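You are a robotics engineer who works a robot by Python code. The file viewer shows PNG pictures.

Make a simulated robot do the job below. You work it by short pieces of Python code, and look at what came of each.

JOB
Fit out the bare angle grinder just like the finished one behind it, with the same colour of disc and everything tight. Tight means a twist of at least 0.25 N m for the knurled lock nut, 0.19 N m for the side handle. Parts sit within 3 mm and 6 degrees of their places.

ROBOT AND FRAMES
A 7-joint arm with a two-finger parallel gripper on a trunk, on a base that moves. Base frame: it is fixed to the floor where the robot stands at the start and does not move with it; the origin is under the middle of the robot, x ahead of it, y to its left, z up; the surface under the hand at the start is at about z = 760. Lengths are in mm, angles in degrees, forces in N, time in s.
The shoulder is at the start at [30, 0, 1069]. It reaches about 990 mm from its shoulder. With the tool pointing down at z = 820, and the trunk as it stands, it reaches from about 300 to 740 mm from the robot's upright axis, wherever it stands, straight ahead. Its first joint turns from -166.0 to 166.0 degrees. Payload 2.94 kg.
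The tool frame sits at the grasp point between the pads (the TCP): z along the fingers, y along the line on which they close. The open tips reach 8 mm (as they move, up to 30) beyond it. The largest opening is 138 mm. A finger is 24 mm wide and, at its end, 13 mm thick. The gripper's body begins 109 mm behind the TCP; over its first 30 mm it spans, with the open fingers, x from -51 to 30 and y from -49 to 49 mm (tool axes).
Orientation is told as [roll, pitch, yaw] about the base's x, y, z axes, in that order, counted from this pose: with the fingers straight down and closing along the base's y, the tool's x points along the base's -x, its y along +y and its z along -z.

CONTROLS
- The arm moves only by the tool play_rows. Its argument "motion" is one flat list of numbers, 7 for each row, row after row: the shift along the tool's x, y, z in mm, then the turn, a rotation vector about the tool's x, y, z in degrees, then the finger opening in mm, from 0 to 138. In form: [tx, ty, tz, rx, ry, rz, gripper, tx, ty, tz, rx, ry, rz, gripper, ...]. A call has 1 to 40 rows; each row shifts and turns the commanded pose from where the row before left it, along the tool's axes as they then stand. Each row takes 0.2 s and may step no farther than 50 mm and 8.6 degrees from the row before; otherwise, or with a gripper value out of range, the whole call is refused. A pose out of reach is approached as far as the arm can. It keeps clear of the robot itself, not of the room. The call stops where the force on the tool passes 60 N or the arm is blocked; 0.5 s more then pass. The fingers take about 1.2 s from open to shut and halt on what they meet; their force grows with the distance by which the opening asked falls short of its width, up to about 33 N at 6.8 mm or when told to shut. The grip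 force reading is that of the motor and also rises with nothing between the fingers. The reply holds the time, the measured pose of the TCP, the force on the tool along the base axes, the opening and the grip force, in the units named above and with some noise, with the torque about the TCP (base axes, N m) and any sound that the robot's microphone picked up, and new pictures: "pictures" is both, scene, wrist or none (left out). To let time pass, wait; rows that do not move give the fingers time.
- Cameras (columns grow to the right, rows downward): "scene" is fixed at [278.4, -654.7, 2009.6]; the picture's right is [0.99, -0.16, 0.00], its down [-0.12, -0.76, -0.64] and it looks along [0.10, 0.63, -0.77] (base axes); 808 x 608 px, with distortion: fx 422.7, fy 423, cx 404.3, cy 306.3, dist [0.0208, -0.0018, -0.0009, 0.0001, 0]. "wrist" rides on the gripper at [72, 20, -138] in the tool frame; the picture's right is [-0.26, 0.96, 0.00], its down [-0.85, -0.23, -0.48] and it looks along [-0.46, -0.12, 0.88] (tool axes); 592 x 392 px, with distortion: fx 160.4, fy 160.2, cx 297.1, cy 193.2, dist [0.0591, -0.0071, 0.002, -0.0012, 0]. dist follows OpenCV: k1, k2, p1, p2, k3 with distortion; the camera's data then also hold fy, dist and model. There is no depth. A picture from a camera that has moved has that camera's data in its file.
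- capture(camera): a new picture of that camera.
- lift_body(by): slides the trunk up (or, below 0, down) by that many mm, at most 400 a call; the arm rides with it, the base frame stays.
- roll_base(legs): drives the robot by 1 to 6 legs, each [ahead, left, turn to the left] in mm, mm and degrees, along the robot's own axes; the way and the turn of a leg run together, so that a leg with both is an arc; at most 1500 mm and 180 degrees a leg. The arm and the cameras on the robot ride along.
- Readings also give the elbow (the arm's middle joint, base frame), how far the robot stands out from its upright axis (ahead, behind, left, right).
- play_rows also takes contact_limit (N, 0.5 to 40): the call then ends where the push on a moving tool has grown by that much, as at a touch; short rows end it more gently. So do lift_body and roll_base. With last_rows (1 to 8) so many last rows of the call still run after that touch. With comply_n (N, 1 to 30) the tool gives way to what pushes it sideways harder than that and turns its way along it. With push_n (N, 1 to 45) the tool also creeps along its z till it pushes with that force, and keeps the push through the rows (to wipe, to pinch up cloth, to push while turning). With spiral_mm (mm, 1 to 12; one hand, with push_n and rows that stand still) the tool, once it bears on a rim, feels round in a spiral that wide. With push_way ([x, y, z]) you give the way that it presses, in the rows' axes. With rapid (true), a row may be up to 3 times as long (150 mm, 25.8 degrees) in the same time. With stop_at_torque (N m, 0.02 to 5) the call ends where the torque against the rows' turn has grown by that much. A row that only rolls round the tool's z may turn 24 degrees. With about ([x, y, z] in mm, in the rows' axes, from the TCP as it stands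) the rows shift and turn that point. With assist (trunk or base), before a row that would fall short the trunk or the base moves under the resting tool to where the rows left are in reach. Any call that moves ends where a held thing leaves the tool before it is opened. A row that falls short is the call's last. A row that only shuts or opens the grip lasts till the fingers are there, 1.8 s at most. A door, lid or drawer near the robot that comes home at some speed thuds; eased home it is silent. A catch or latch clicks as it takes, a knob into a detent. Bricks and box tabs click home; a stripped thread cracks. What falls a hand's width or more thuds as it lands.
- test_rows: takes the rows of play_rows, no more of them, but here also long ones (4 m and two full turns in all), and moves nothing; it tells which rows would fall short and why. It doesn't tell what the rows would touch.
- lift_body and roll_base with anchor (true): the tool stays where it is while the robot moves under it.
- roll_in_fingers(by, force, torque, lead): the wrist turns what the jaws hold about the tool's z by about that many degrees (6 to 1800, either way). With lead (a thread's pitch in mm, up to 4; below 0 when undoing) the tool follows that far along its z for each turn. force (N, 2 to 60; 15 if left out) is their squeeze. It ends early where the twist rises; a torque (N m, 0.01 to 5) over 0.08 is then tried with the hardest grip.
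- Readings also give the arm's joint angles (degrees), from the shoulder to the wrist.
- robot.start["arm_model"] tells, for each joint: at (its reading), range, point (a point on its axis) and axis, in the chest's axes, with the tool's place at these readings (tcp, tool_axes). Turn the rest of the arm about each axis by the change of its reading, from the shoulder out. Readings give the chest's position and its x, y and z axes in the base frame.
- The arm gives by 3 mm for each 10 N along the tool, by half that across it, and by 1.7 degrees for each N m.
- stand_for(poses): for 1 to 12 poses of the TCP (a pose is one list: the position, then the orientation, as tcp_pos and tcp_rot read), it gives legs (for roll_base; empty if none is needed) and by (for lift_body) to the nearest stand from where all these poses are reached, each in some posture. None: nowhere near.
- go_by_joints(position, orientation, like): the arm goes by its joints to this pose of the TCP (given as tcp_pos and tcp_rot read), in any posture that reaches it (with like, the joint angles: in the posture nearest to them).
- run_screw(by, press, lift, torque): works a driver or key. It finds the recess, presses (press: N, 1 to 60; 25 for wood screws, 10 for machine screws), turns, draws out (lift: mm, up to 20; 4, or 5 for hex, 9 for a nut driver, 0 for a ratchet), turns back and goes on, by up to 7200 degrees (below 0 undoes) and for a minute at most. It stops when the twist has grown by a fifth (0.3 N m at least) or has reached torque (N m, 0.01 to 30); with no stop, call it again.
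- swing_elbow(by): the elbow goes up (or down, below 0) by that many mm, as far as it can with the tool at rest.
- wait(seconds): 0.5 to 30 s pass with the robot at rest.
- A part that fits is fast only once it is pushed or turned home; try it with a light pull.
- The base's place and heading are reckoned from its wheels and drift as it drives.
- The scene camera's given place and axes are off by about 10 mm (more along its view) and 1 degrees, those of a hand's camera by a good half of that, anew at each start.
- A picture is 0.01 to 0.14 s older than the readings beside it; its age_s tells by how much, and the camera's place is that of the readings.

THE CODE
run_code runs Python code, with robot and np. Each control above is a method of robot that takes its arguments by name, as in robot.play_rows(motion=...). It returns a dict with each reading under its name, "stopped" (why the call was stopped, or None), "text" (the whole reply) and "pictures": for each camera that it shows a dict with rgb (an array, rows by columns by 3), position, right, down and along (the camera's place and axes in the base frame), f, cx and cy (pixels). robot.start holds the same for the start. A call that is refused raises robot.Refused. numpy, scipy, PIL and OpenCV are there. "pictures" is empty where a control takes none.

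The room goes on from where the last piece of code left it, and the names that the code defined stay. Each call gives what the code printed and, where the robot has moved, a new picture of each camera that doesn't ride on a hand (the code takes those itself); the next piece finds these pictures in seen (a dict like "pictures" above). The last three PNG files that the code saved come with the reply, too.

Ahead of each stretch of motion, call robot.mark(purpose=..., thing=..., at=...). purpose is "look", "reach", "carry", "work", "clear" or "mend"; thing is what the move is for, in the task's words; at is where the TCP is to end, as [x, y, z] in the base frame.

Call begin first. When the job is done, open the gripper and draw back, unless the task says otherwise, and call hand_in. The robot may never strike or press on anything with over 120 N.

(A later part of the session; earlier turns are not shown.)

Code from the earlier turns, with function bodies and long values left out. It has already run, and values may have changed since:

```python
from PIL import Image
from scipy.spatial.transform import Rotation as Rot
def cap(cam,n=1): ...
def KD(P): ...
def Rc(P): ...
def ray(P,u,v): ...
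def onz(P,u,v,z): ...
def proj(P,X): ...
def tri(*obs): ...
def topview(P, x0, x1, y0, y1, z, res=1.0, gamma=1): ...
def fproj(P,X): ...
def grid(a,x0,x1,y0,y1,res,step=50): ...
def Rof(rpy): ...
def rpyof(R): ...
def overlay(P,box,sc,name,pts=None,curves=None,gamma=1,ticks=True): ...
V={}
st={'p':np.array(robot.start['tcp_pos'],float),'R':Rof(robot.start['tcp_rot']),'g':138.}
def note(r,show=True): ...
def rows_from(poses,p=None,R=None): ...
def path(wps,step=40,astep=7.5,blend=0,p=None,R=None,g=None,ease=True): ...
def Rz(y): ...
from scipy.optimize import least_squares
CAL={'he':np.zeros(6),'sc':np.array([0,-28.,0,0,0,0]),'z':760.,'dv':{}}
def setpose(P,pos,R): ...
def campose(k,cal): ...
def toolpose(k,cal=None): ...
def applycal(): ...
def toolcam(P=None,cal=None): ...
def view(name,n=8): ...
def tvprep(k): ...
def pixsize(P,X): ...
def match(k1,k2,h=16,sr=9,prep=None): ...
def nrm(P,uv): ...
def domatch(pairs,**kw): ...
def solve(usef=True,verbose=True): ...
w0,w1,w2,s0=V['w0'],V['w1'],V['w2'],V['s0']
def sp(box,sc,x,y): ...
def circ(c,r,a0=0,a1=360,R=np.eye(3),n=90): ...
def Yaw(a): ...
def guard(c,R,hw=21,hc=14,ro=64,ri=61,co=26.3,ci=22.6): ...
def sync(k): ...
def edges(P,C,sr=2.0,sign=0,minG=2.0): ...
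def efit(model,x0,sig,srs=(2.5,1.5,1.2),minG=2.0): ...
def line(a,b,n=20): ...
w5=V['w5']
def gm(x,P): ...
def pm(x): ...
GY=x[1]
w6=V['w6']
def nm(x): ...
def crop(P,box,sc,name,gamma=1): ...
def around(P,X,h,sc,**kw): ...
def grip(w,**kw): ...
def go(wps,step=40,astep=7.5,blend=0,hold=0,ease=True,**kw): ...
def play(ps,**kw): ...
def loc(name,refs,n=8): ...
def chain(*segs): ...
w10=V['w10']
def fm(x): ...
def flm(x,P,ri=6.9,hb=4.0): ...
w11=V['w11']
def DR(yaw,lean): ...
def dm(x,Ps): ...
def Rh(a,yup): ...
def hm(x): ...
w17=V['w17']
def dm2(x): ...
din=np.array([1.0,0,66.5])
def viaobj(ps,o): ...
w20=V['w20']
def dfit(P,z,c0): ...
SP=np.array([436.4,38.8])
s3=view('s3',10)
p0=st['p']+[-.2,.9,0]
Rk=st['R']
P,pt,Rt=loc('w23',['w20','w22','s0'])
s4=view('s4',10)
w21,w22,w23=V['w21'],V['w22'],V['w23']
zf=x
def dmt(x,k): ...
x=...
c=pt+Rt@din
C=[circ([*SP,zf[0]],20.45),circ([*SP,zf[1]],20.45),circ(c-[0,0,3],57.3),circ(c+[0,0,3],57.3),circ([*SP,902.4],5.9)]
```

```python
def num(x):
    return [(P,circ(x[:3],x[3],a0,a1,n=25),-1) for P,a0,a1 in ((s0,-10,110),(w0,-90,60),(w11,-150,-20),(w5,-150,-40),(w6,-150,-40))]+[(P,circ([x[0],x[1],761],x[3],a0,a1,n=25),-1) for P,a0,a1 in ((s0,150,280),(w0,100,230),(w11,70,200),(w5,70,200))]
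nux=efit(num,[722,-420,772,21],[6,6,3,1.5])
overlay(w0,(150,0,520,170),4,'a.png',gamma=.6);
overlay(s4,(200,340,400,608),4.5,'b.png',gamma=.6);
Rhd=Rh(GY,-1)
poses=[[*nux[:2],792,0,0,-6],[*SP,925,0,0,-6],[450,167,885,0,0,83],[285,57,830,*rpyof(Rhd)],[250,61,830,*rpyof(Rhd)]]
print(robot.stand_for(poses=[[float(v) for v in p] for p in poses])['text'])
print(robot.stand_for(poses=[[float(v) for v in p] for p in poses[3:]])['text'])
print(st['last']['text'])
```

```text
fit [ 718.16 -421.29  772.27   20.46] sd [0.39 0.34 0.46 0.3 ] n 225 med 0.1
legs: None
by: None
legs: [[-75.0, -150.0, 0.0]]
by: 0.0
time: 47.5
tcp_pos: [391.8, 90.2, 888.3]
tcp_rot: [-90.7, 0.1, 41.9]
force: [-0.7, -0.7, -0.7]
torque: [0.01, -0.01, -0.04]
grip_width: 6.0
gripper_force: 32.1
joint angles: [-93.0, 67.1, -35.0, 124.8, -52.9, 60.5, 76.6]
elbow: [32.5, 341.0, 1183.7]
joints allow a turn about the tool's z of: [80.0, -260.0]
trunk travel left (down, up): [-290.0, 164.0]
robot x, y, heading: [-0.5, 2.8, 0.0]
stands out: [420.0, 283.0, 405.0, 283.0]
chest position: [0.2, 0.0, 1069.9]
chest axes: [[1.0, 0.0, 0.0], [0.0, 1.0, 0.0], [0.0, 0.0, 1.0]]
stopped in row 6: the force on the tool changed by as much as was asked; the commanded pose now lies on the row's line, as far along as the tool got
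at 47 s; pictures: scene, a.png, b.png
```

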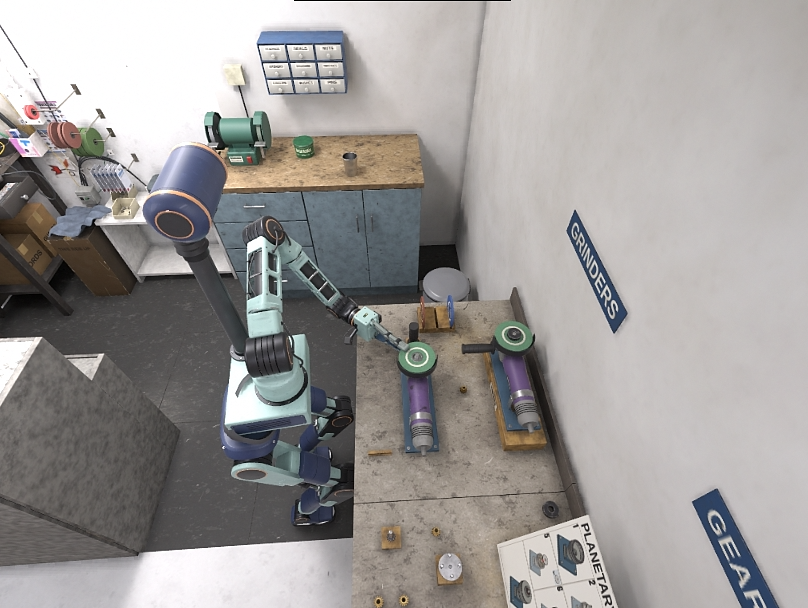

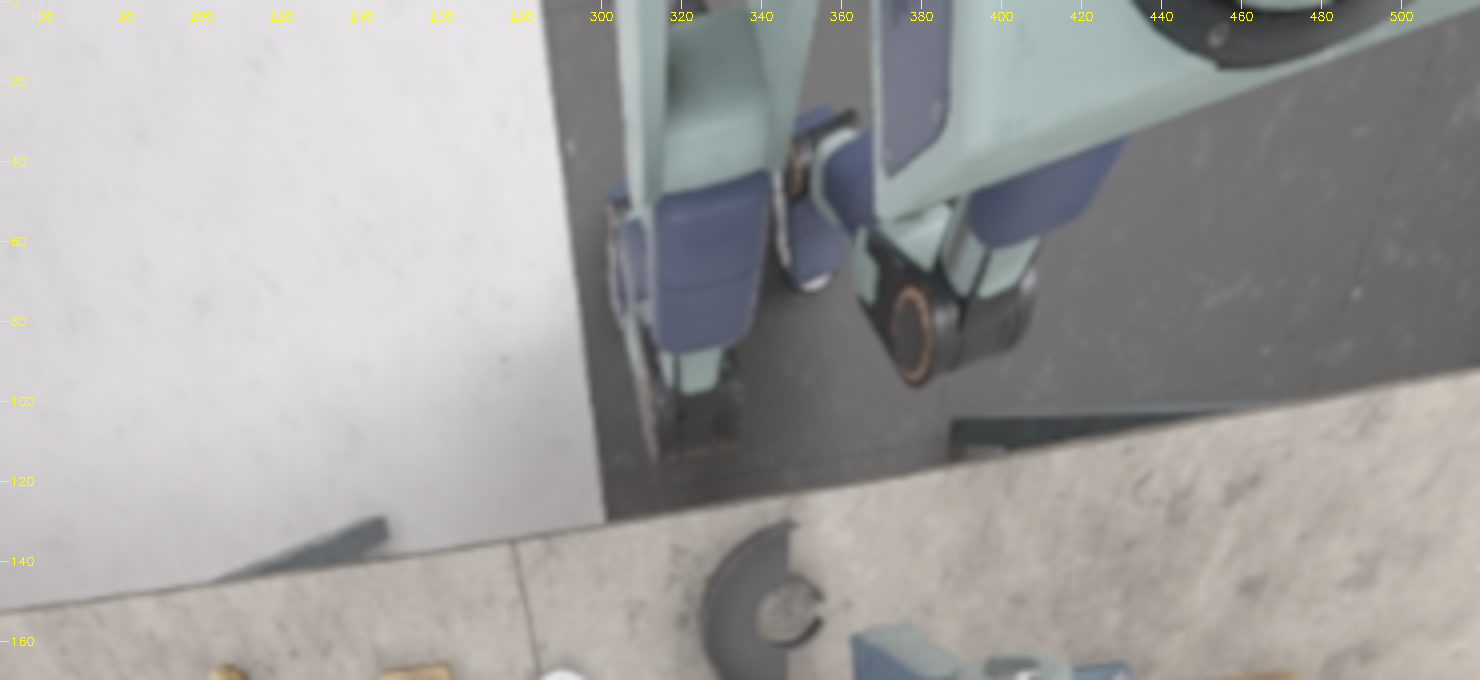

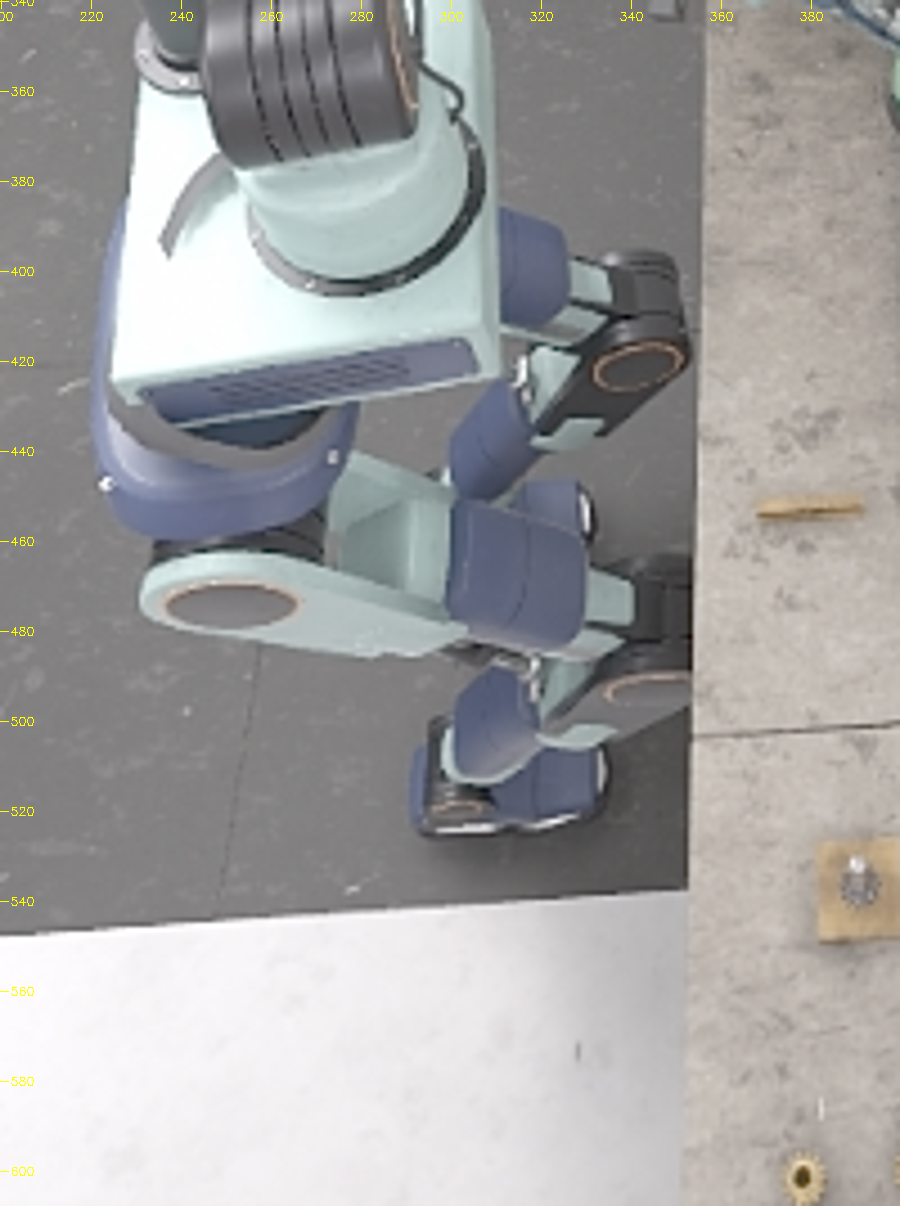

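```python
print('legs',onz(w0,387,105,0),onz(w0,246,129,0),'trunk corner',tri((s0,310.5,424),(w0,369,56)))
AM=robot.start['arm_model'];q0=np.array(AM['at']);lim=np.array(AM['range']);AP=np.array(AM['point']);AX=np.array(AM['axis'])
def fk(q):
    R=np.eye(3);t=np.zeros(3);pts=[]
    for i in range(7):
        pts.append(R@AP[i]+t)
        Ri=Rot.from_rotvec(AX[i]/np.linalg.norm(AX[i])*np.radians(q[i]-q0[i])).as_matrix()
        t=t+R@(AP[i]-Ri@AP[i]);R=R@Ri
    return R@np.array(AM['tcp'])+t,R@np.array(AM['tool_axes']).T,np.array(pts)
qn=np.array(st['last']['joint angles']);print(fk(qn)[0]+[0,0,1069.8])
def ik(p,R,base,qs):
    def res(q):
        a,B,_=fk(q);return np.r_[a+[*base,1069.8]-p,Rot.from_matrix(B@R.T).as_rotvec(degrees=True)*5,(q-qs)*.01]
    s=least_squares(res,np.clip(qs,lim[:,0]+1,lim[:,1]-1),bounds=(lim[:,0],lim[:,1]));return s.x,np.linalg.norm(s.fun[:6]).round(1)
for base in ((15,-280),(0,-330),(30,-250)):
    print(base)
    for p,qs in zip(poses,([10,70,0,30,0,70,0],[-40,40,0,80,0,60,0],[-50,40,0,80,0,60,-60],qn,qn)):
        q,e=ik(np.array(p[:3]),Rof(p[3:]),base,np.array(qs,float));print('  ',q,e,'elbow',fk(q)[2][3]+[*base,1069.8])
F=lambda ps:robot.stand_for(poses=[[float(v) for v in p] for p in ps])['text']
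print(F(poses[:3]),F([poses[0],poses[3]]),F([poses[0],poses[4]]))
```

```text
legs [298.23 326.44   0.  ] [ 188.93 -627.36    0.  ] trunk corner (array([  99.05, -100.57,  836.79]), [1.9, 1.9])
[392.48  89.84 888.59]
(15, -280)
   [12.09 69.93  0.65 41.69 -0.66 68.39 -5.62] 0.0 elbow [ 387.26 -352.91 1161.19]
   [-47.15  28.4  -10.49  97.28   6.07  54.89  40.4 ] 0.0 elbow [ 186.16 -137.   1370.52]
   [-51.35  45.66  -5.91  73.62   4.83  60.97 -38.14] 0.0 elbow [ 223.48  -62.52 1297.08]
   [-119.24   71.81  -24.71  114.88  -62.19   66.99   83.4 ] 0.0 elbow [-114.32   33.93 1152.69]
   [-121.61   70.81  -22.14  113.42  -58.66   70.65   81.61] 0.0 elbow [-127.68   25.24 1158.21]
(0, -330)
   [ 7.74 71.96  0.57 37.56 -0.58 70.49 -1.37] 0.0 elbow [ 379.78 -377.23 1148.73]
   [-49.24  34.66 -10.13  86.69   6.68  59.25  43.46] 0.0 elbow [ 186.34 -157.84 1346.79]
   [-52.15  54.35  -4.96  57.04   4.32  68.78 -35.31] 0.0 elbow [ 224.06  -85.1  1251.94]
   [-116.21   73.25  -26.68  106.06  -62.38   68.12   76.4 ] 0.0 elbow [-112.35   -5.97 1144.26]
   [-118.56   72.48  -24.36  104.78  -59.44   71.7    74.94] 0.0 elbow [-126.21  -13.42 1148.46]
(30, -250)
   [14.87 67.77  0.73 46.09 -0.74 66.15 -8.29] 0.0 elbow [ 394.75 -338.47 1174.3 ]
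   [-45.91  24.24 -10.48 103.98   5.41  52.27  39.02] 0.0 elbow [ 188.69 -126.11 1384.28]
   [-51.11  40.69  -6.36  82.87   4.95  56.72 -39.44] 0.0 elbow [ 226.54  -49.6  1320.62]
   [-121.43   71.09  -22.73  119.57  -61.06   66.91   87.31] 0.0 elbow [-111.68   56.26 1156.64]
   [-123.79   69.98  -20.04  117.89  -57.19   70.65   85.31] 0.0 elbow [-124.54   46.81 1162.84]
legs: [[75.0, -150.0, 0.0]]
by: 0.0 legs: None
by: None legs: None
by: None
at 47 s; pictures: scene
```

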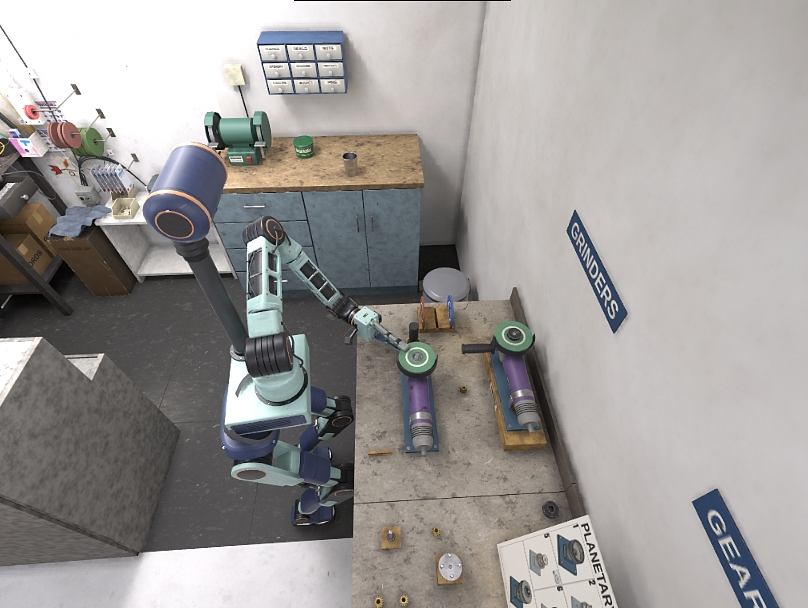

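```python
print('mast',onz(s0,238,352,900))
print('card bottom',tri((s0,340+786/5,420+622/5),(w0,534/2,483/2),(w5,385/2.5,623/2.5),(w11,316/2.5,654/2.5)))
print('card top',tri((s0,340+1238/5,420+475/5),(w20,641/2.5,219/2.5)))
print('card rear foot',onz(w0,555/2,548/2,760),onz(w5,482/2.5,725/2.5,760))
print('back bottom',onz(s0,340+1122/5,420+356/5,760),onz(w5,1167/2.5,619/2.5,760),'top',tri((w5,1237/2.5,679/2.5),(w17,365/2.5,634/2.5),(w0,1008/2,553/2)))
print('nut',nux)
Q=toolcam()
def onx(P,u,v,x):
    o,d=ray(P,u,v);return o+d*(x-o[0])/d[0]
# finger outline at opening 52 (w10) 
overlay(w10,(150,140,430,330),5,'a.png',gamma=.8);
print('knuckle1',onx(Q,333,171,12),'knuckle2',onx(Q,343,194,14))
overlay(s0,(490,470,620,608),8,'b.png');
```

```text
mast [-106.06  143.27  900.  ]
card bottom (array([ 552.15, -477.28,  765.25]), [1.2, 1.2, 0.6, 0.7])
card top (array([ 698.19, -496.18, 1021.75]), [1.5, 1.5])
card rear foot [ 751.85 -499.84  760.  ] [ 750.47 -506.8   760.  ]
back bottom [ 777.87 -382.88  760.  ] [863.68 322.73 760.  ] top (array([861.66, 319.34, 830.61]), [1.1, 0.5, 1.6])
nut [ 718.16 -421.29  772.27   20.46]
knuckle1 [12.   41.3  -5.43] knuckle2 [ 14.    38.95 -48.66]
at 47 s; pictures: a.png, b.png
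```

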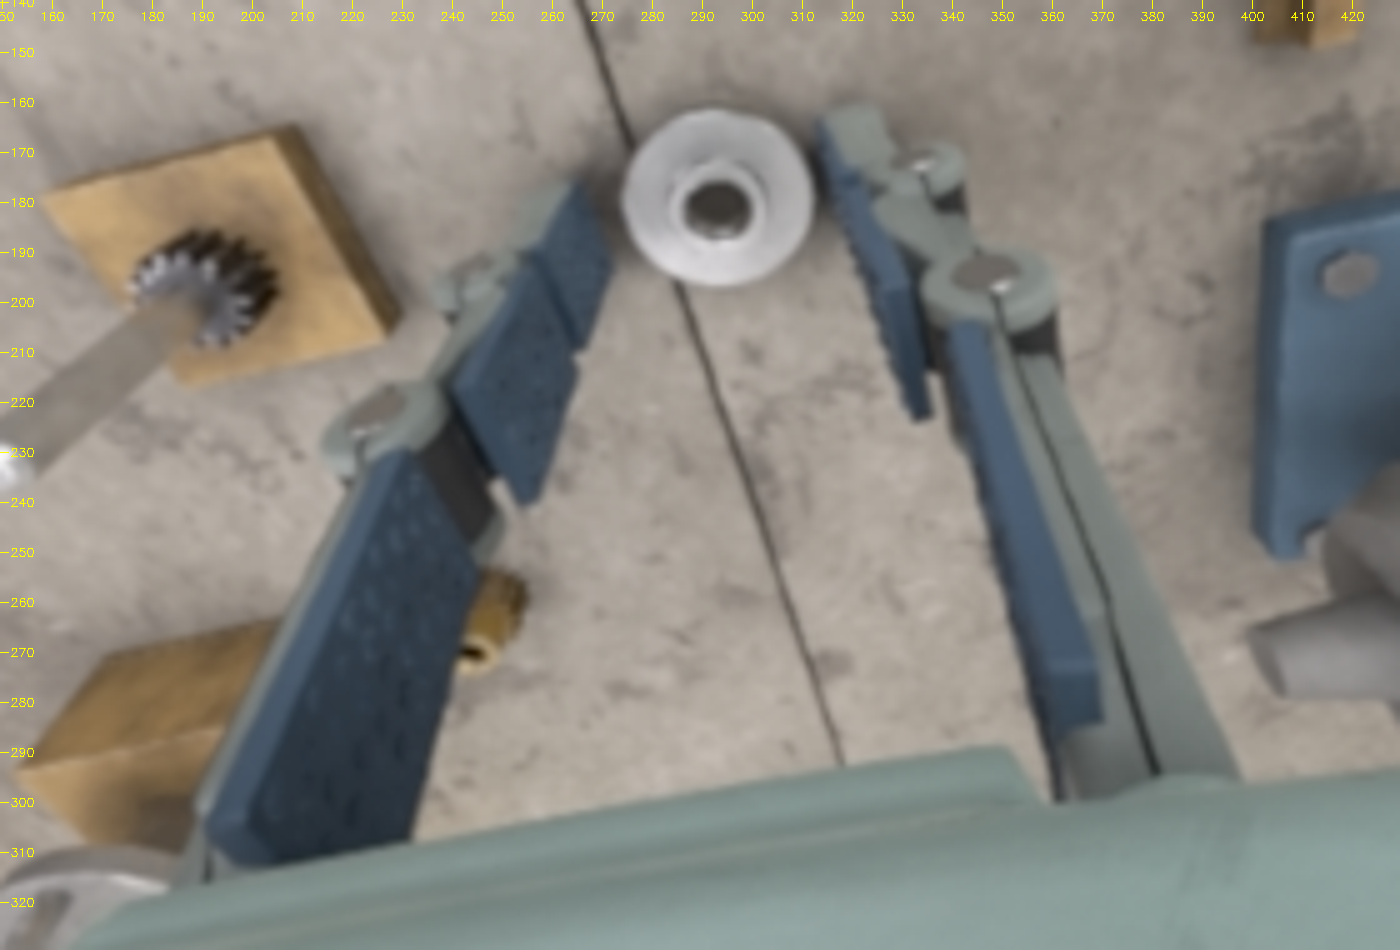

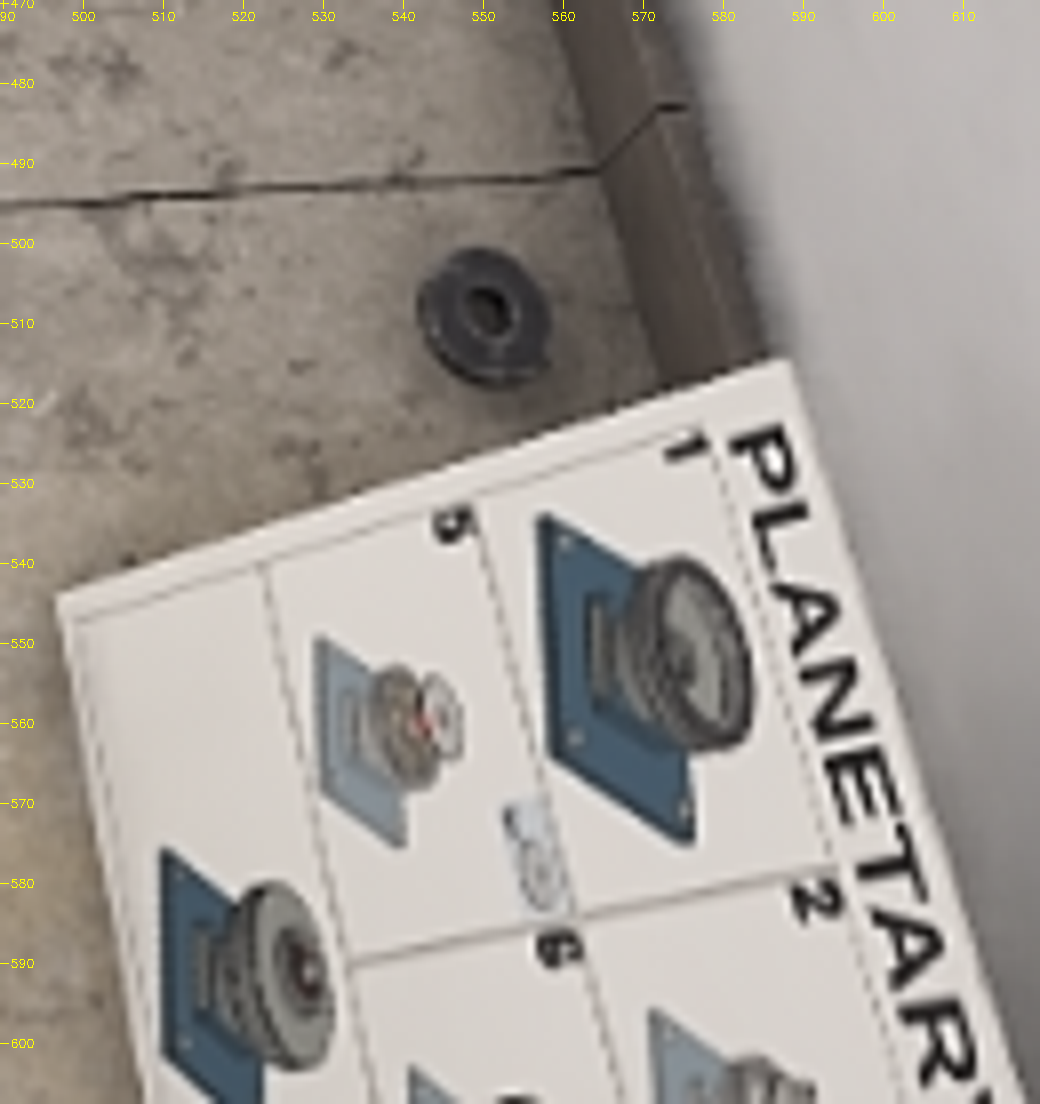

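```python
print('back top',onz(s0,572,483,830.6),onz(s0,575.8,482.8,830.6))
def box(p,R,x=(-51,30),y=(-49,49),z=(-109,-190)):
    out=[]
    for zz in z: out.append(np.array([p+R@[a,b,zz] for a,b in ((x[0],y[0]),(x[0],y[1]),(x[1],y[1]),(x[1],y[0]),(x[0],y[0]))]))
    out+= [circ(p+R@[0,0,-202],45,R=R),circ(p+R@[0,0,-272],55,R=R)]
    return out
overlay(s0,(290,340,380,480),8,'a.png',curves=box(*toolpose('w0')),gamma=.8);
overlay(s4,(320,280,420,360),11,'b.png',curves=box(*toolpose('w23')),gamma=.8);
print('wall sign',tri((s0,575,209.5),(w20,527/2.5,671/2.5)),tri((s0,628,316),(w20,516/2.5,457/2.5)))
```

```text
back top [ 777.5  -382.57  830.6 ] [ 787.67 -383.74  830.6 ]
wall sign (array([ 851.94,  130.  , 1328.24]), [0.3, 0.3]) (array([ 814.46, -208.52, 1325.4 ]), [2.8, 2.8])
at 47 s; pictures: a.png, b.png
```

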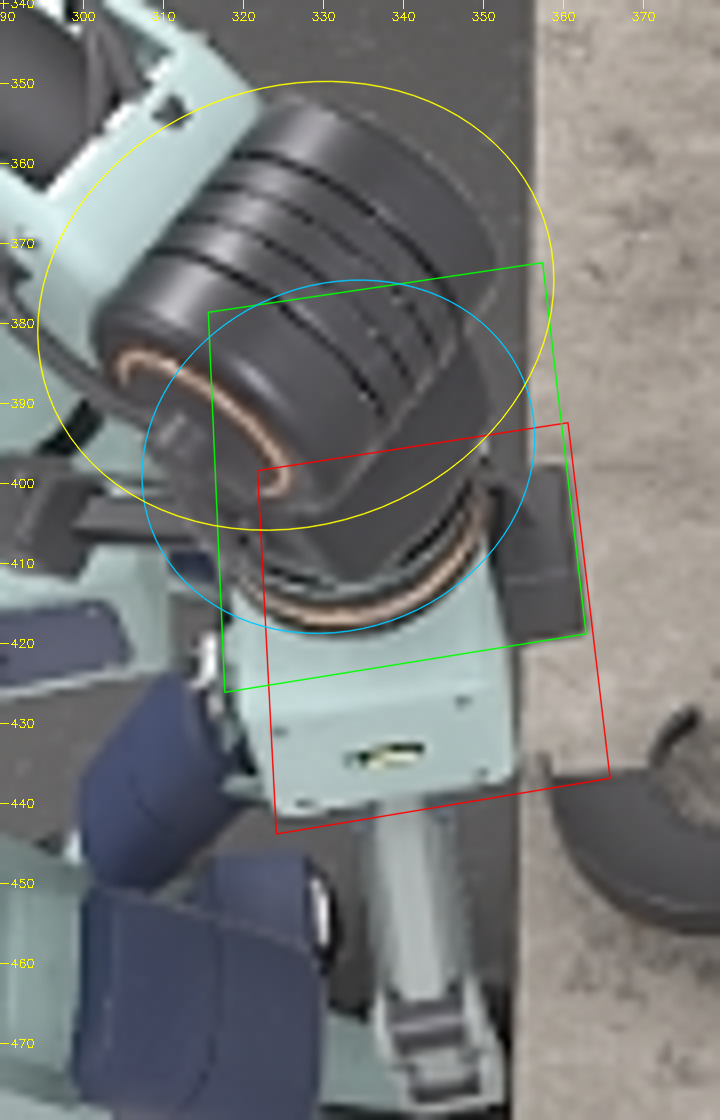

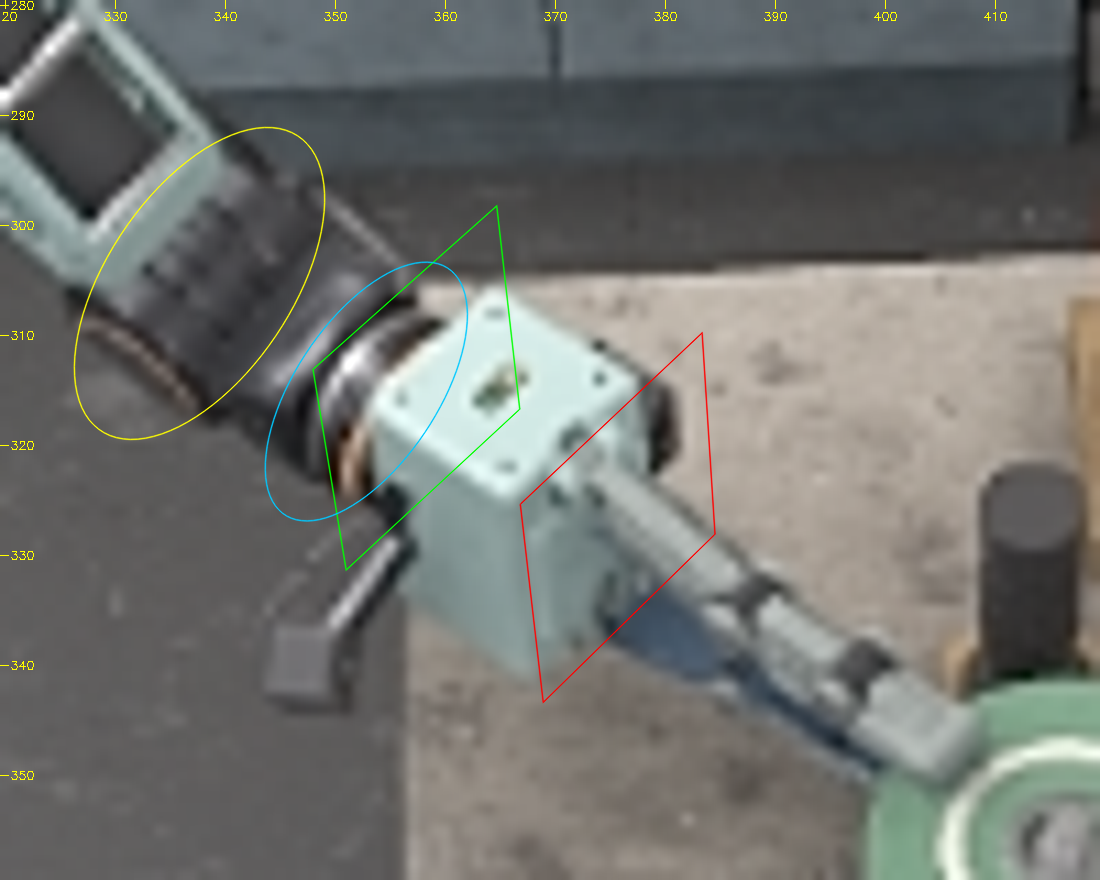

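```python
sync('w23')
robot.mark(purpose='clear',thing='green disc',at=list(st['p']-40*st['R'][:,2]))
grip(17)
p0=st['p'].copy();dz=np.r_[st['R'][:2,2],0];Rk=st['R'].copy()
ps=chain(([(p0-34*dz,Rk,17)],dict(step=12,ease=False)),([(p0-50*dz+[0,0,5],Rk,17),(p0-50*dz+[0,0,70],Rk,24),([400,-40,1005],Rz(-15),54)],dict(step=32,astep=8,blend=25)))
t=robot.test_rows(motion=rows_from(ps))['text'];print(len(ps),t)
if t.startswith('every'):
    play(ps)
    P,pt,Rt=loc('w24',['w5','w11','s0'])
    overlay(P,(0,0,592,392),2.5,'a.png');
    s5=view('s5',10)
    def dfit3(Ps,x0):
        def m(x):
            R=Rot.from_euler('xy',x[3:5],degrees=True).as_matrix()
            return sum([[(P,circ(x[:3],36,0,360,R,60),1),(P,circ(x[:3],29.6,0,360,R,60),-1),(P,circ(x[:3],57.2,-120,90,R,60))] for P in Ps],[])
        return efit(m,x0,[3,3,3,4,4],srs=(1.5,1.2))
    dq=dfit3([P,s5],[*SP,891.7,0,0])
```

```text
t 48.0 pos [391.8, 90.1, 888.4] rot [-90.4, -0.3, 41.8] F [-0.5, -0.9, 0.0] T [0.02, -0.02, 0.01] w 16.8 gf 0.0 stop None 
  q [-93.1, 66.9, -35.1, 125.0, -52.9, 60.3, 76.9]
   mean force : [-0.13, -0.07, 0.11]
   joints allow a turn about the tool's z of : [80.0, -260.0]
20 every row is in reach
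t 52.5 pos [401.4, -42.5, 1004.0] rot [0.6, 0.2, -15.0] F [-0.4, 0.1, -0.2] T [0.02, -0.01, 0.0] w 53.2 gf 0.1 stop None 
  q [-51.7, 7.0, -62.0, 117.6, 7.7, 59.5, 1.0]
   joints allow a turn about the tool's z of : [230.0, -170.0]
w24 w5 299; w24 w11 276; w24 s0 329; 
he [-5.24  3.68  3.11 -0.31 -0.04 -0.18] sd [0.22 0.15 0.24 0.02 0.02 0.03]
sc [-6.78 -7.71 -9.91 -0.26 -0.18 -0.69] z 760.07 0.22 fg [ 7.06 26.68 29.48 11.72  0.27] [0.57 0.93 1.02 0.17 0.22]
TOOL [ 401.49  -41.45 1003.96] [  0.53   0.05 -15.01] cmd [ 400.  -40. 1005.] [  0.   0. -15.]
fit [436.44  39.44 892.19   0.43   0.5 ] sd [0.2  0.18 0.6  0.48 0.6 ] n 301 med 0.11
at 52 s; pictures: scene, a.png
```

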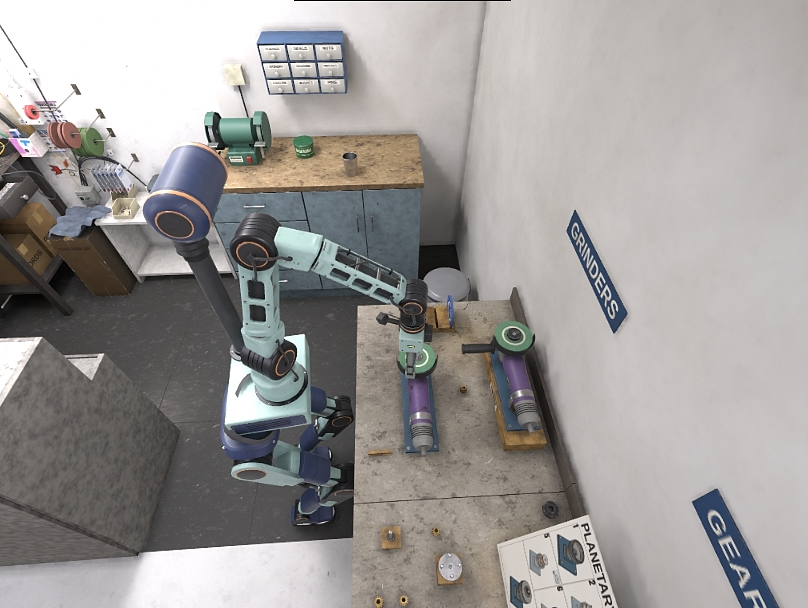

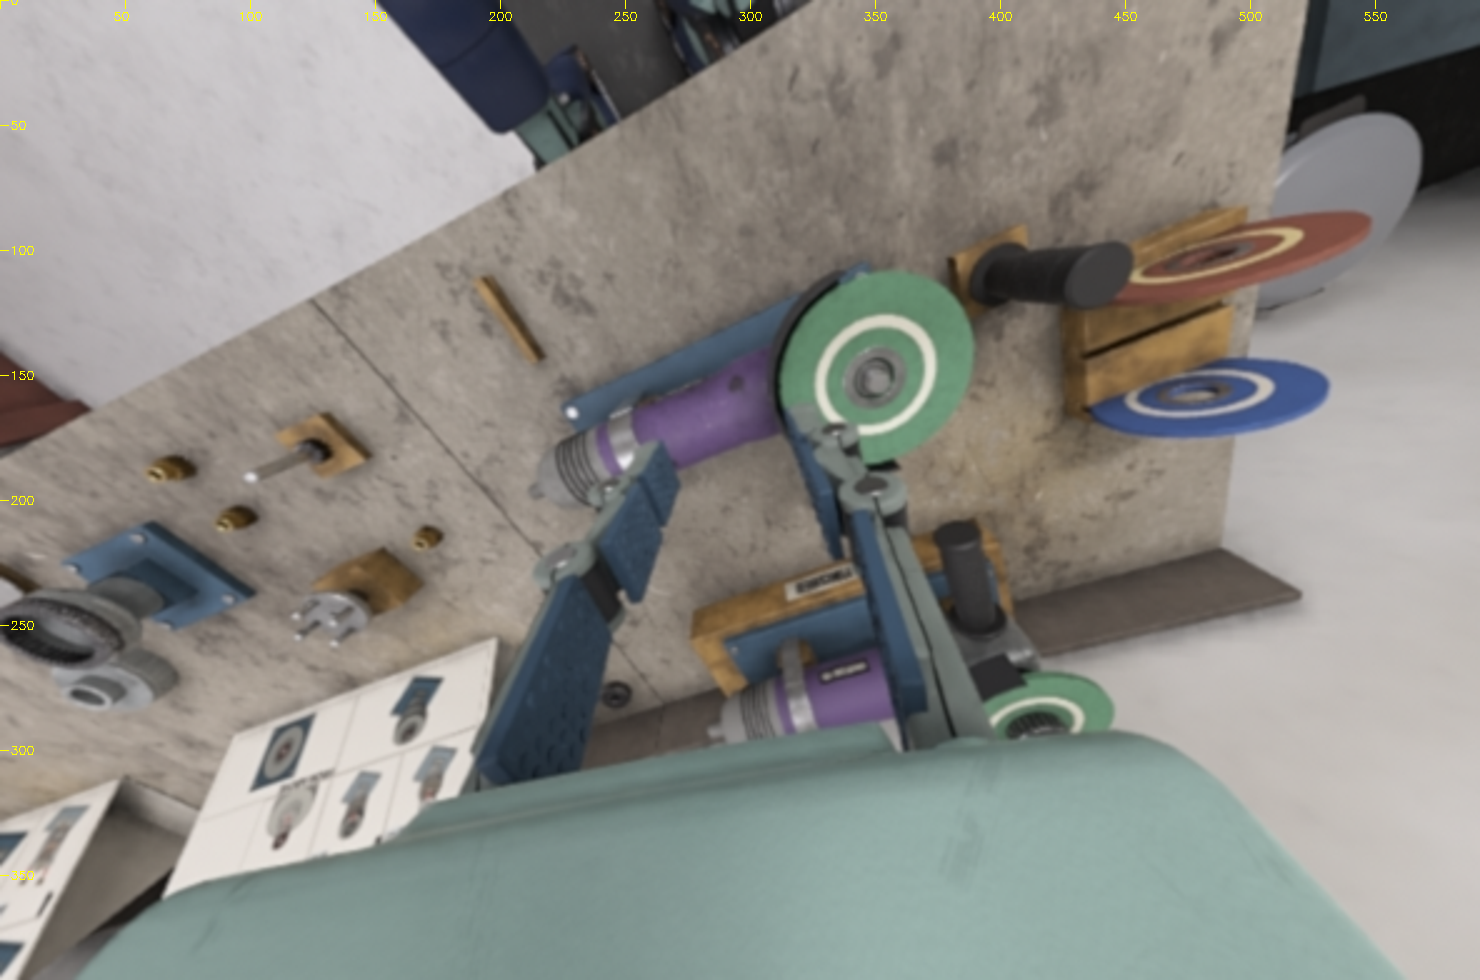

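```python
print('cabinet behind',onz(s0,180,432,0),onz(s0,138,555,0))
robot.mark(purpose='reach',thing='lock nut',at=[718,-421,792])
r=note(robot.roll_base(legs=[[-46.,-279.,25.]]));print(r['text'])
P=view('w25')
B=(150,800,-600,300)
a=np.hstack([grid(topview(Q_,*B,760,.9),*B,.9) for Q_ in (V['w24'],P)]);Image.fromarray(a).save('a.png')
```

```text
cabinet behind [-656.24  370.36   -0.  ] [-735.68 -145.37    0.  ]
t 55.6 pos [398.9, -146.8, 1003.3] rot [0.2, 0.0, 10.1] F [-0.6, -0.2, -0.2] T [-0.03, -0.03, 0.02] w 53.2 gf 0.0 stop None 
  q [-51.9, 6.8, -62.0, 117.6, 7.4, 59.3, 1.3]
time: 55.6
tcp_pos: [398.9, -146.8, 1003.3]
tcp_rot: [0.2, 0.0, 10.1]
force: [-0.6, -0.2, -0.2]
torque: [-0.03, -0.03, 0.02]
grip_width: 53.2
gripper_force: 0.0
joint angles: [-51.9, 6.8, -62.0, 117.6, 7.4, 59.3, 1.3]
elbow: [90.7, -217.1, 1425.7]
trunk travel left (down, up): [-290.0, 164.0]
robot x, y, heading: [15.1, -282.6, 24.9]
stands out: [454.0, 283.0, 283.0, 283.0]
chest position: [17.8, -278.7, 1069.4]
chest axes: [[0.9065, 0.4223, -0.0002], [-0.4223, 0.9065, -0.0001], [0.0001, 0.0002, 1.0]]
at 56 s; pictures: scene, a.png
```

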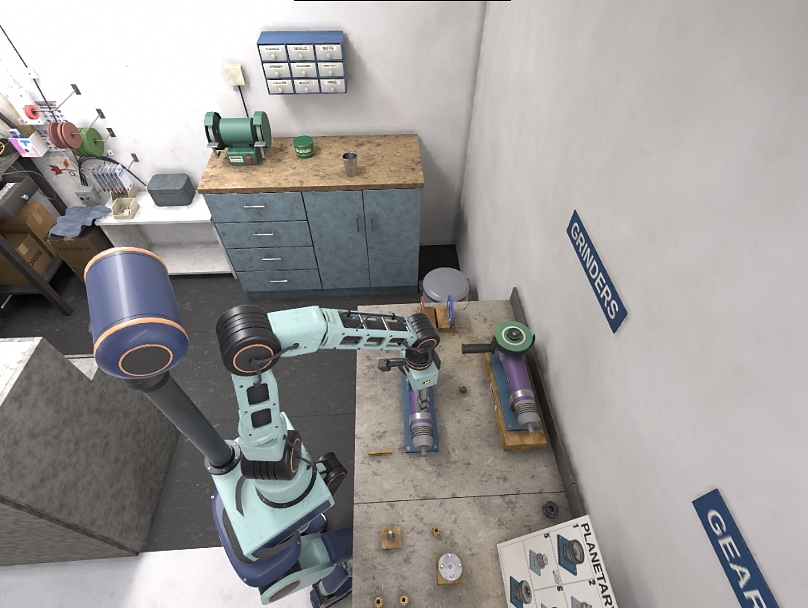

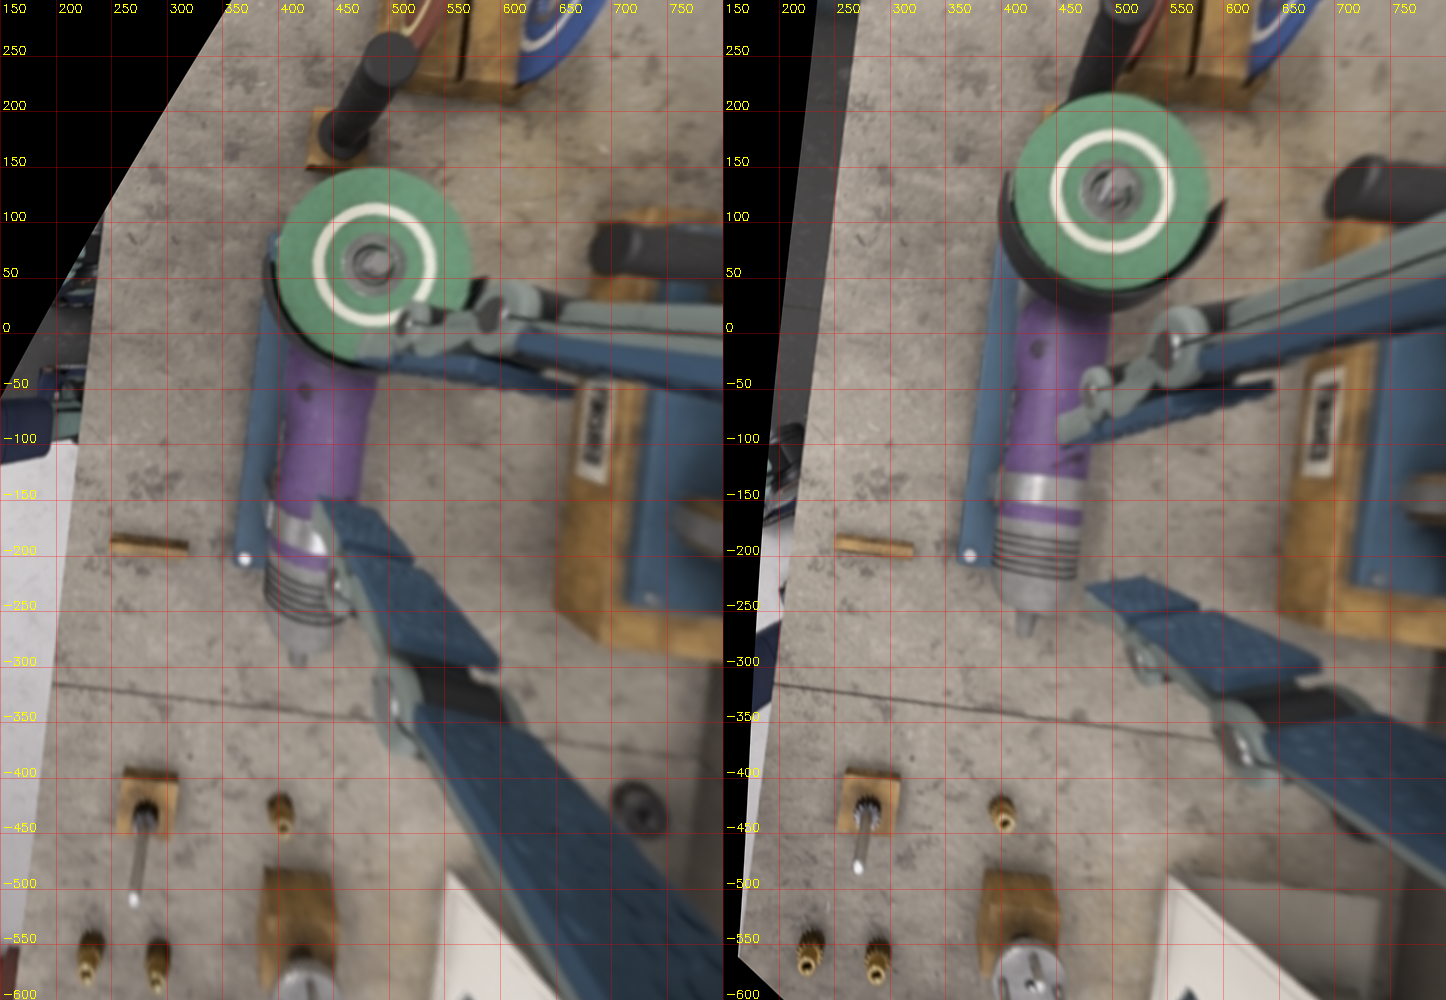

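```python
def loc(name,refs,n=8,new=True,sig=(4,4,.8,.12,.12,.4)):
    if new: view(name,n)
    P=V[name]
    for it in range(2):
        prep={k:tvprep(k) for k in [name]+list(refs)};obs=[]
        for k in refs:
            m=match(name,k,prep=prep)
            if len(m):
                o,R=campose(k,CAL);d=nrm(V[k],m[:,2:4])@R.T;obs.append((nrm(P,m[:,:2]),o[:2]+d[:,:2]*((CAL['z']-o[2])/d[:,2])[:,None],m[:,4]))
        if not obs: print('no matches');break
        n_,X,s=[np.concatenate(z) for z in zip(*obs)]
        def res(x):
            c=dict(CAL);c['dv']={name:x};o,R=campose(name,c);d=n_@R.T
            e=(o[:2]+d[:,:2]*((CAL['z']-o[2])/d[:,2])[:,None]-X)/s[:,None];nn=np.linalg.norm(e,axis=1,keepdims=True)+1e-9
            return np.r_[(.6*e*np.sqrt(np.log1p(nn*nn))/nn).ravel(),x/sig]
        CAL['dv'][name]=least_squares(res,CAL['dv'].get(name,np.zeros(6)),x_scale='jac').x;setpose(P,*campose(name,CAL))
    pt,Rt=toolpose(name);print('TOOL',pt,rpyof(Rt),'dv',CAL['dv'].get(name),'n',len(X) if obs else 0,'| cmd',st['p'],rpyof(st['R']));return P,pt,Rt
P,pt,Rt=loc('w25',['w24','w5','s0'],new=False);sync('w25')
nux=efit(num,nux,[6,6,3,1.5])
ps=chain(([([650,-365,925],Rz(GY),54),([712,-412,870],None,54)],dict(step=38,blend=30)),([([716,-418,822],None,54)],dict(step=18))))
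t=robot.test_rows(motion=rows_from(ps+[(np.r_[nux[:2],790],Rz(GY),54)]))['text'];print(len(ps),t)
if t.startswith('every'):
    play(ps[:-4])
    P,pt,Rt=loc('w26',['w24','w25','s0'])
    overlay(P,(0,0,592,392),2.5,'a.png',curves=[circ(nux[:3],20.5)]);
```

```text
Traceback (most recent call last):
  File "code47", line 21
    ps=chain(([([650,-365,925],Rz(GY),54),([712,-412,870],None,54)],dict(step=38,blend=30)),([([716,-418,822],None,54)],dict(step=18))))
                                                                                                                                       ^
SyntaxError: unmatched ')'
at 56 s; pictures: none, as the robot has not moved
```

```python
def loc(name,refs,n=8,new=True,sig=(4,4,.8,.12,.12,.4)):
    if new: view(name,n)
    P=V[name]
    for it in range(2):
        prep={k:tvprep(k) for k in [name]+list(refs)};obs=[]
        for k in refs:
            m=match(name,k,prep=prep)
            if len(m):
                o,R=campose(k,CAL);d=nrm(V[k],m[:,2:4])@R.T;obs.append((nrm(P,m[:,:2]),o[:2]+d[:,:2]*((CAL['z']-o[2])/d[:,2])[:,None],m[:,4]))
        if not obs: print('no matches');break
        n_,X,s=[np.concatenate(z) for z in zip(*obs)]
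        def res(x):
            c=dict(CAL);c['dv']={name:x};o,R=campose(name,c);d=n_@R.T
            e=(o[:2]+d[:,:2]*((CAL['z']-o[2])/d[:,2])[:,None]-X)/s[:,None];nn=np.linalg.norm(e,axis=1,keepdims=True)+1e-9
            return np.r_[(.6*e*np.sqrt(np.log1p(nn*nn))/nn).ravel(),x/sig]
        CAL['dv'][name]=least_squares(res,CAL['dv'].get(name,np.zeros(6)),x_scale='jac').x;setpose(P,*campose(name,CAL))
    pt,Rt=toolpose(name);print('TOOL',pt,rpyof(Rt),'dv',CAL['dv'].get(name),'n',len(X) if obs else 0,'| cmd',st['p'],rpyof(st['R']));return P,pt,Rt
P,pt,Rt=loc('w25',['w24','w5','s0'],new=False);sync('w25')
nux=efit(num,nux,[6,6,3,1.5])
ps=path([([650,-360,925],Rz(GY),54),([708,-409,850],None,54)],step=36,blend=30)
t=robot.test_rows(motion=rows_from(ps+[(np.r_[nux[:2],790],Rz(GY),54)]))['text'];print(len(ps),t)
if t.startswith('every'):
    play(ps)
    P,pt,Rt=loc('w26',['w24','w25','s0'])
    overlay(P,(0,0,592,392),2.5,'a.png',curves=[circ(nux[:3],20.5)]);
```

```text
TOOL [ 397.7  -144.5  1003.85] [ 0.35 -0.01 10.65] dv [-2.09  2.98  0.5  -0.02 -0.03  0.71] n 1019 | cmd [ 398.9 -146.8 1003.3] [ 0.2  0.  10.1]
fit [ 718.22 -421.2   772.35   20.39] sd [0.39 0.34 0.46 0.3 ] n 225 med 0.1
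14 every row is in reach
t 58.9 pos [703.9, -413.6, 850.7] rot [0.2, 0.1, -7.0] F [-0.1, 0.2, -0.1] T [-0.02, 0.02, 0.0] w 53.2 gf 0.1 stop None 
  q [21.6, 68.2, -44.3, 47.2, 41.9, 76.6, -21.5]
   joints allow a turn about the tool's z of : [200.0, -160.0]
TOOL [ 704.68 -408.63  850.9 ] [ 0.2   0.15 -6.24] dv [0.68 6.41 1.02 0.02 0.02 0.72] n 111 | cmd [ 708. -409.  850.] [ 0.    0.   -6.44]
at 59 s; pictures: scene, a.png
```

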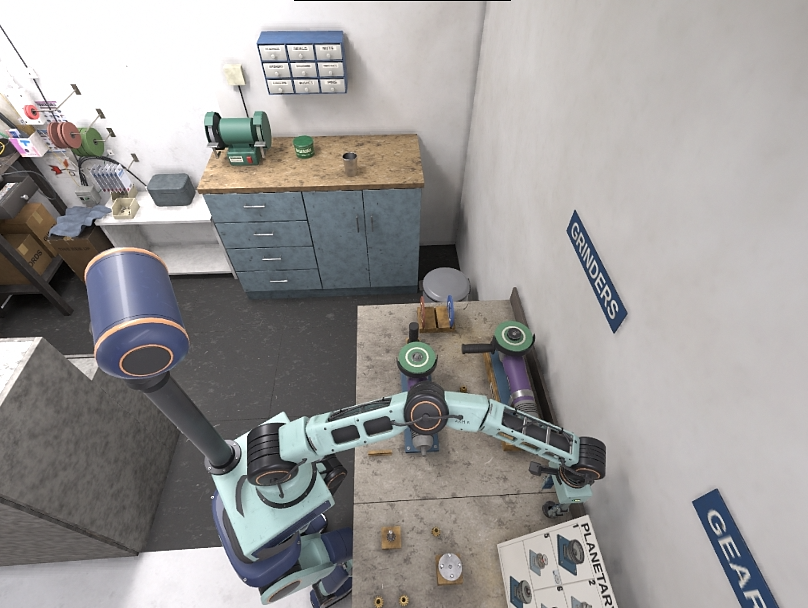

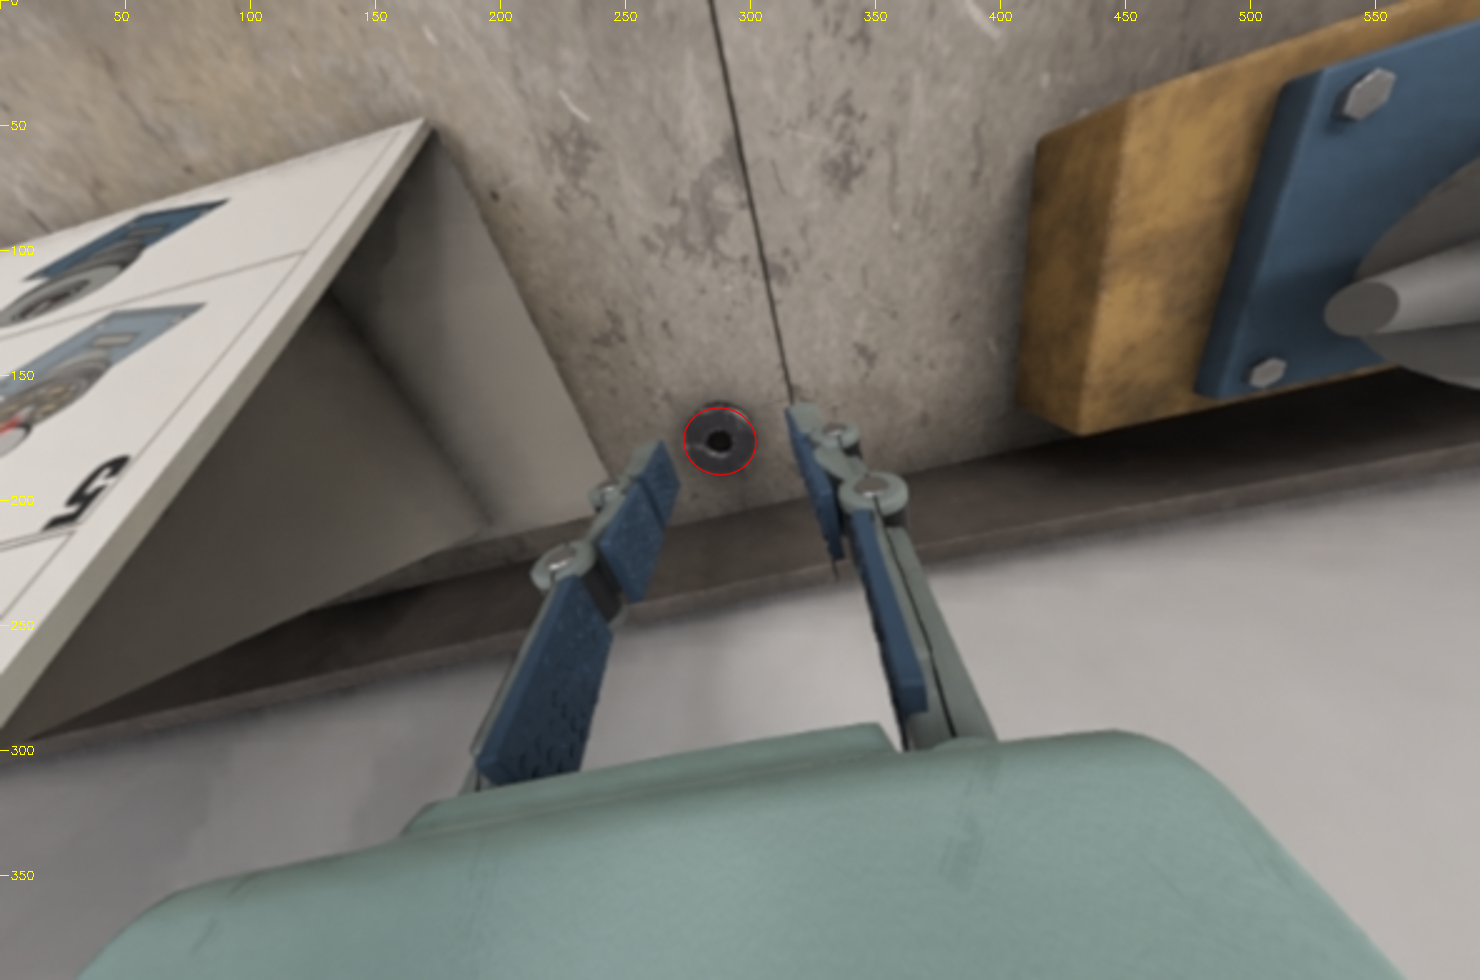

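```python
TR=Yaw(.71);TT=np.array([400-2.35,-147+2.8,0])-TR@[400,-147,0]
_note=note
def note(r,show=True):
    _note(r,show);st['p']=TR@st['p']+TT;st['R']=TR@st['R']
    if show: print('  world',st['p'],rpyof(st['R']))
    return r
def view(name,n=8):
    P=cap('scene' if name[0]=='s' else 'wrist',n); P['g']=st['last']['grip_width']; V[name]=P
    P['pos0']=np.array(P['position'],float);P['R0']=Rc(P)
    if name[0]=='w': P['pos0']=TR@P['pos0']+TT;P['R0']=TR@P['R0']
    setpose(P,*campose(name,CAL));return P
w26=V['w26']
nux=efit(lambda x:num(x)+[(w26,circ(x[:3],x[3],-95,75,n=50),-1),(w26,circ([x[0],x[1],761],x[3],100,240,n=50),-1),(w26,circ(x[:3],6.7,n=30),-1)],nux,[6,6,3,1.5])
overlay(w26,(265,153,310,198),20,'a.png',gamma=.6);
robot.mark(purpose='reach',thing='lock nut',at=[*nux[:2],791.5])
play(chain(([([nux[0]+.5,nux[1],818],None,54),([nux[0]+.5,nux[1],798],None,54)],dict(step=13,blend=12))))
P,pt,Rt=loc('w27',['w26','w24','s0']);print('nut in tool',Rt.T@(nux[:3]-pt))
overlay(P,(240,130,340,230),9,'b.png',gamma=.6,curves=[circ(nux[:3],nux[3])]);
```

```text
fit [ 717.59 -420.96  772.54   20.37] sd [0.16 0.17 0.35 0.15] n 350 med 0.2
t 60.5 pos [716.3, -424.3, 797.4] rot [0.2, 0.0, -7.0] F [0.1, -1.9, 0.7] T [0.03, 0.0, -0.02] w 53.2 gf 0.1 stop None 
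  q [25.1, 75.0, -42.3, 40.3, 42.4, 74.7, -20.1]
   joints allow a turn about the tool's z of : [190.0, -160.0]
  world [ 717.36 -417.56  797.4 ] [ 0.2   0.   -6.29]
TOOL [ 717.52 -419.53  797.33] [ 0.24  0.01 -6.2 ] dv [ 0.11 -1.1  -0.76  0.02 -0.02  0.04] n 104 | cmd [ 718.09 -420.96  798.  ] [ 0.    0.   -6.44]
nut in tool [-0.22 -1.52 24.78]
at 60 s; pictures: scene, a.png, b.png
```

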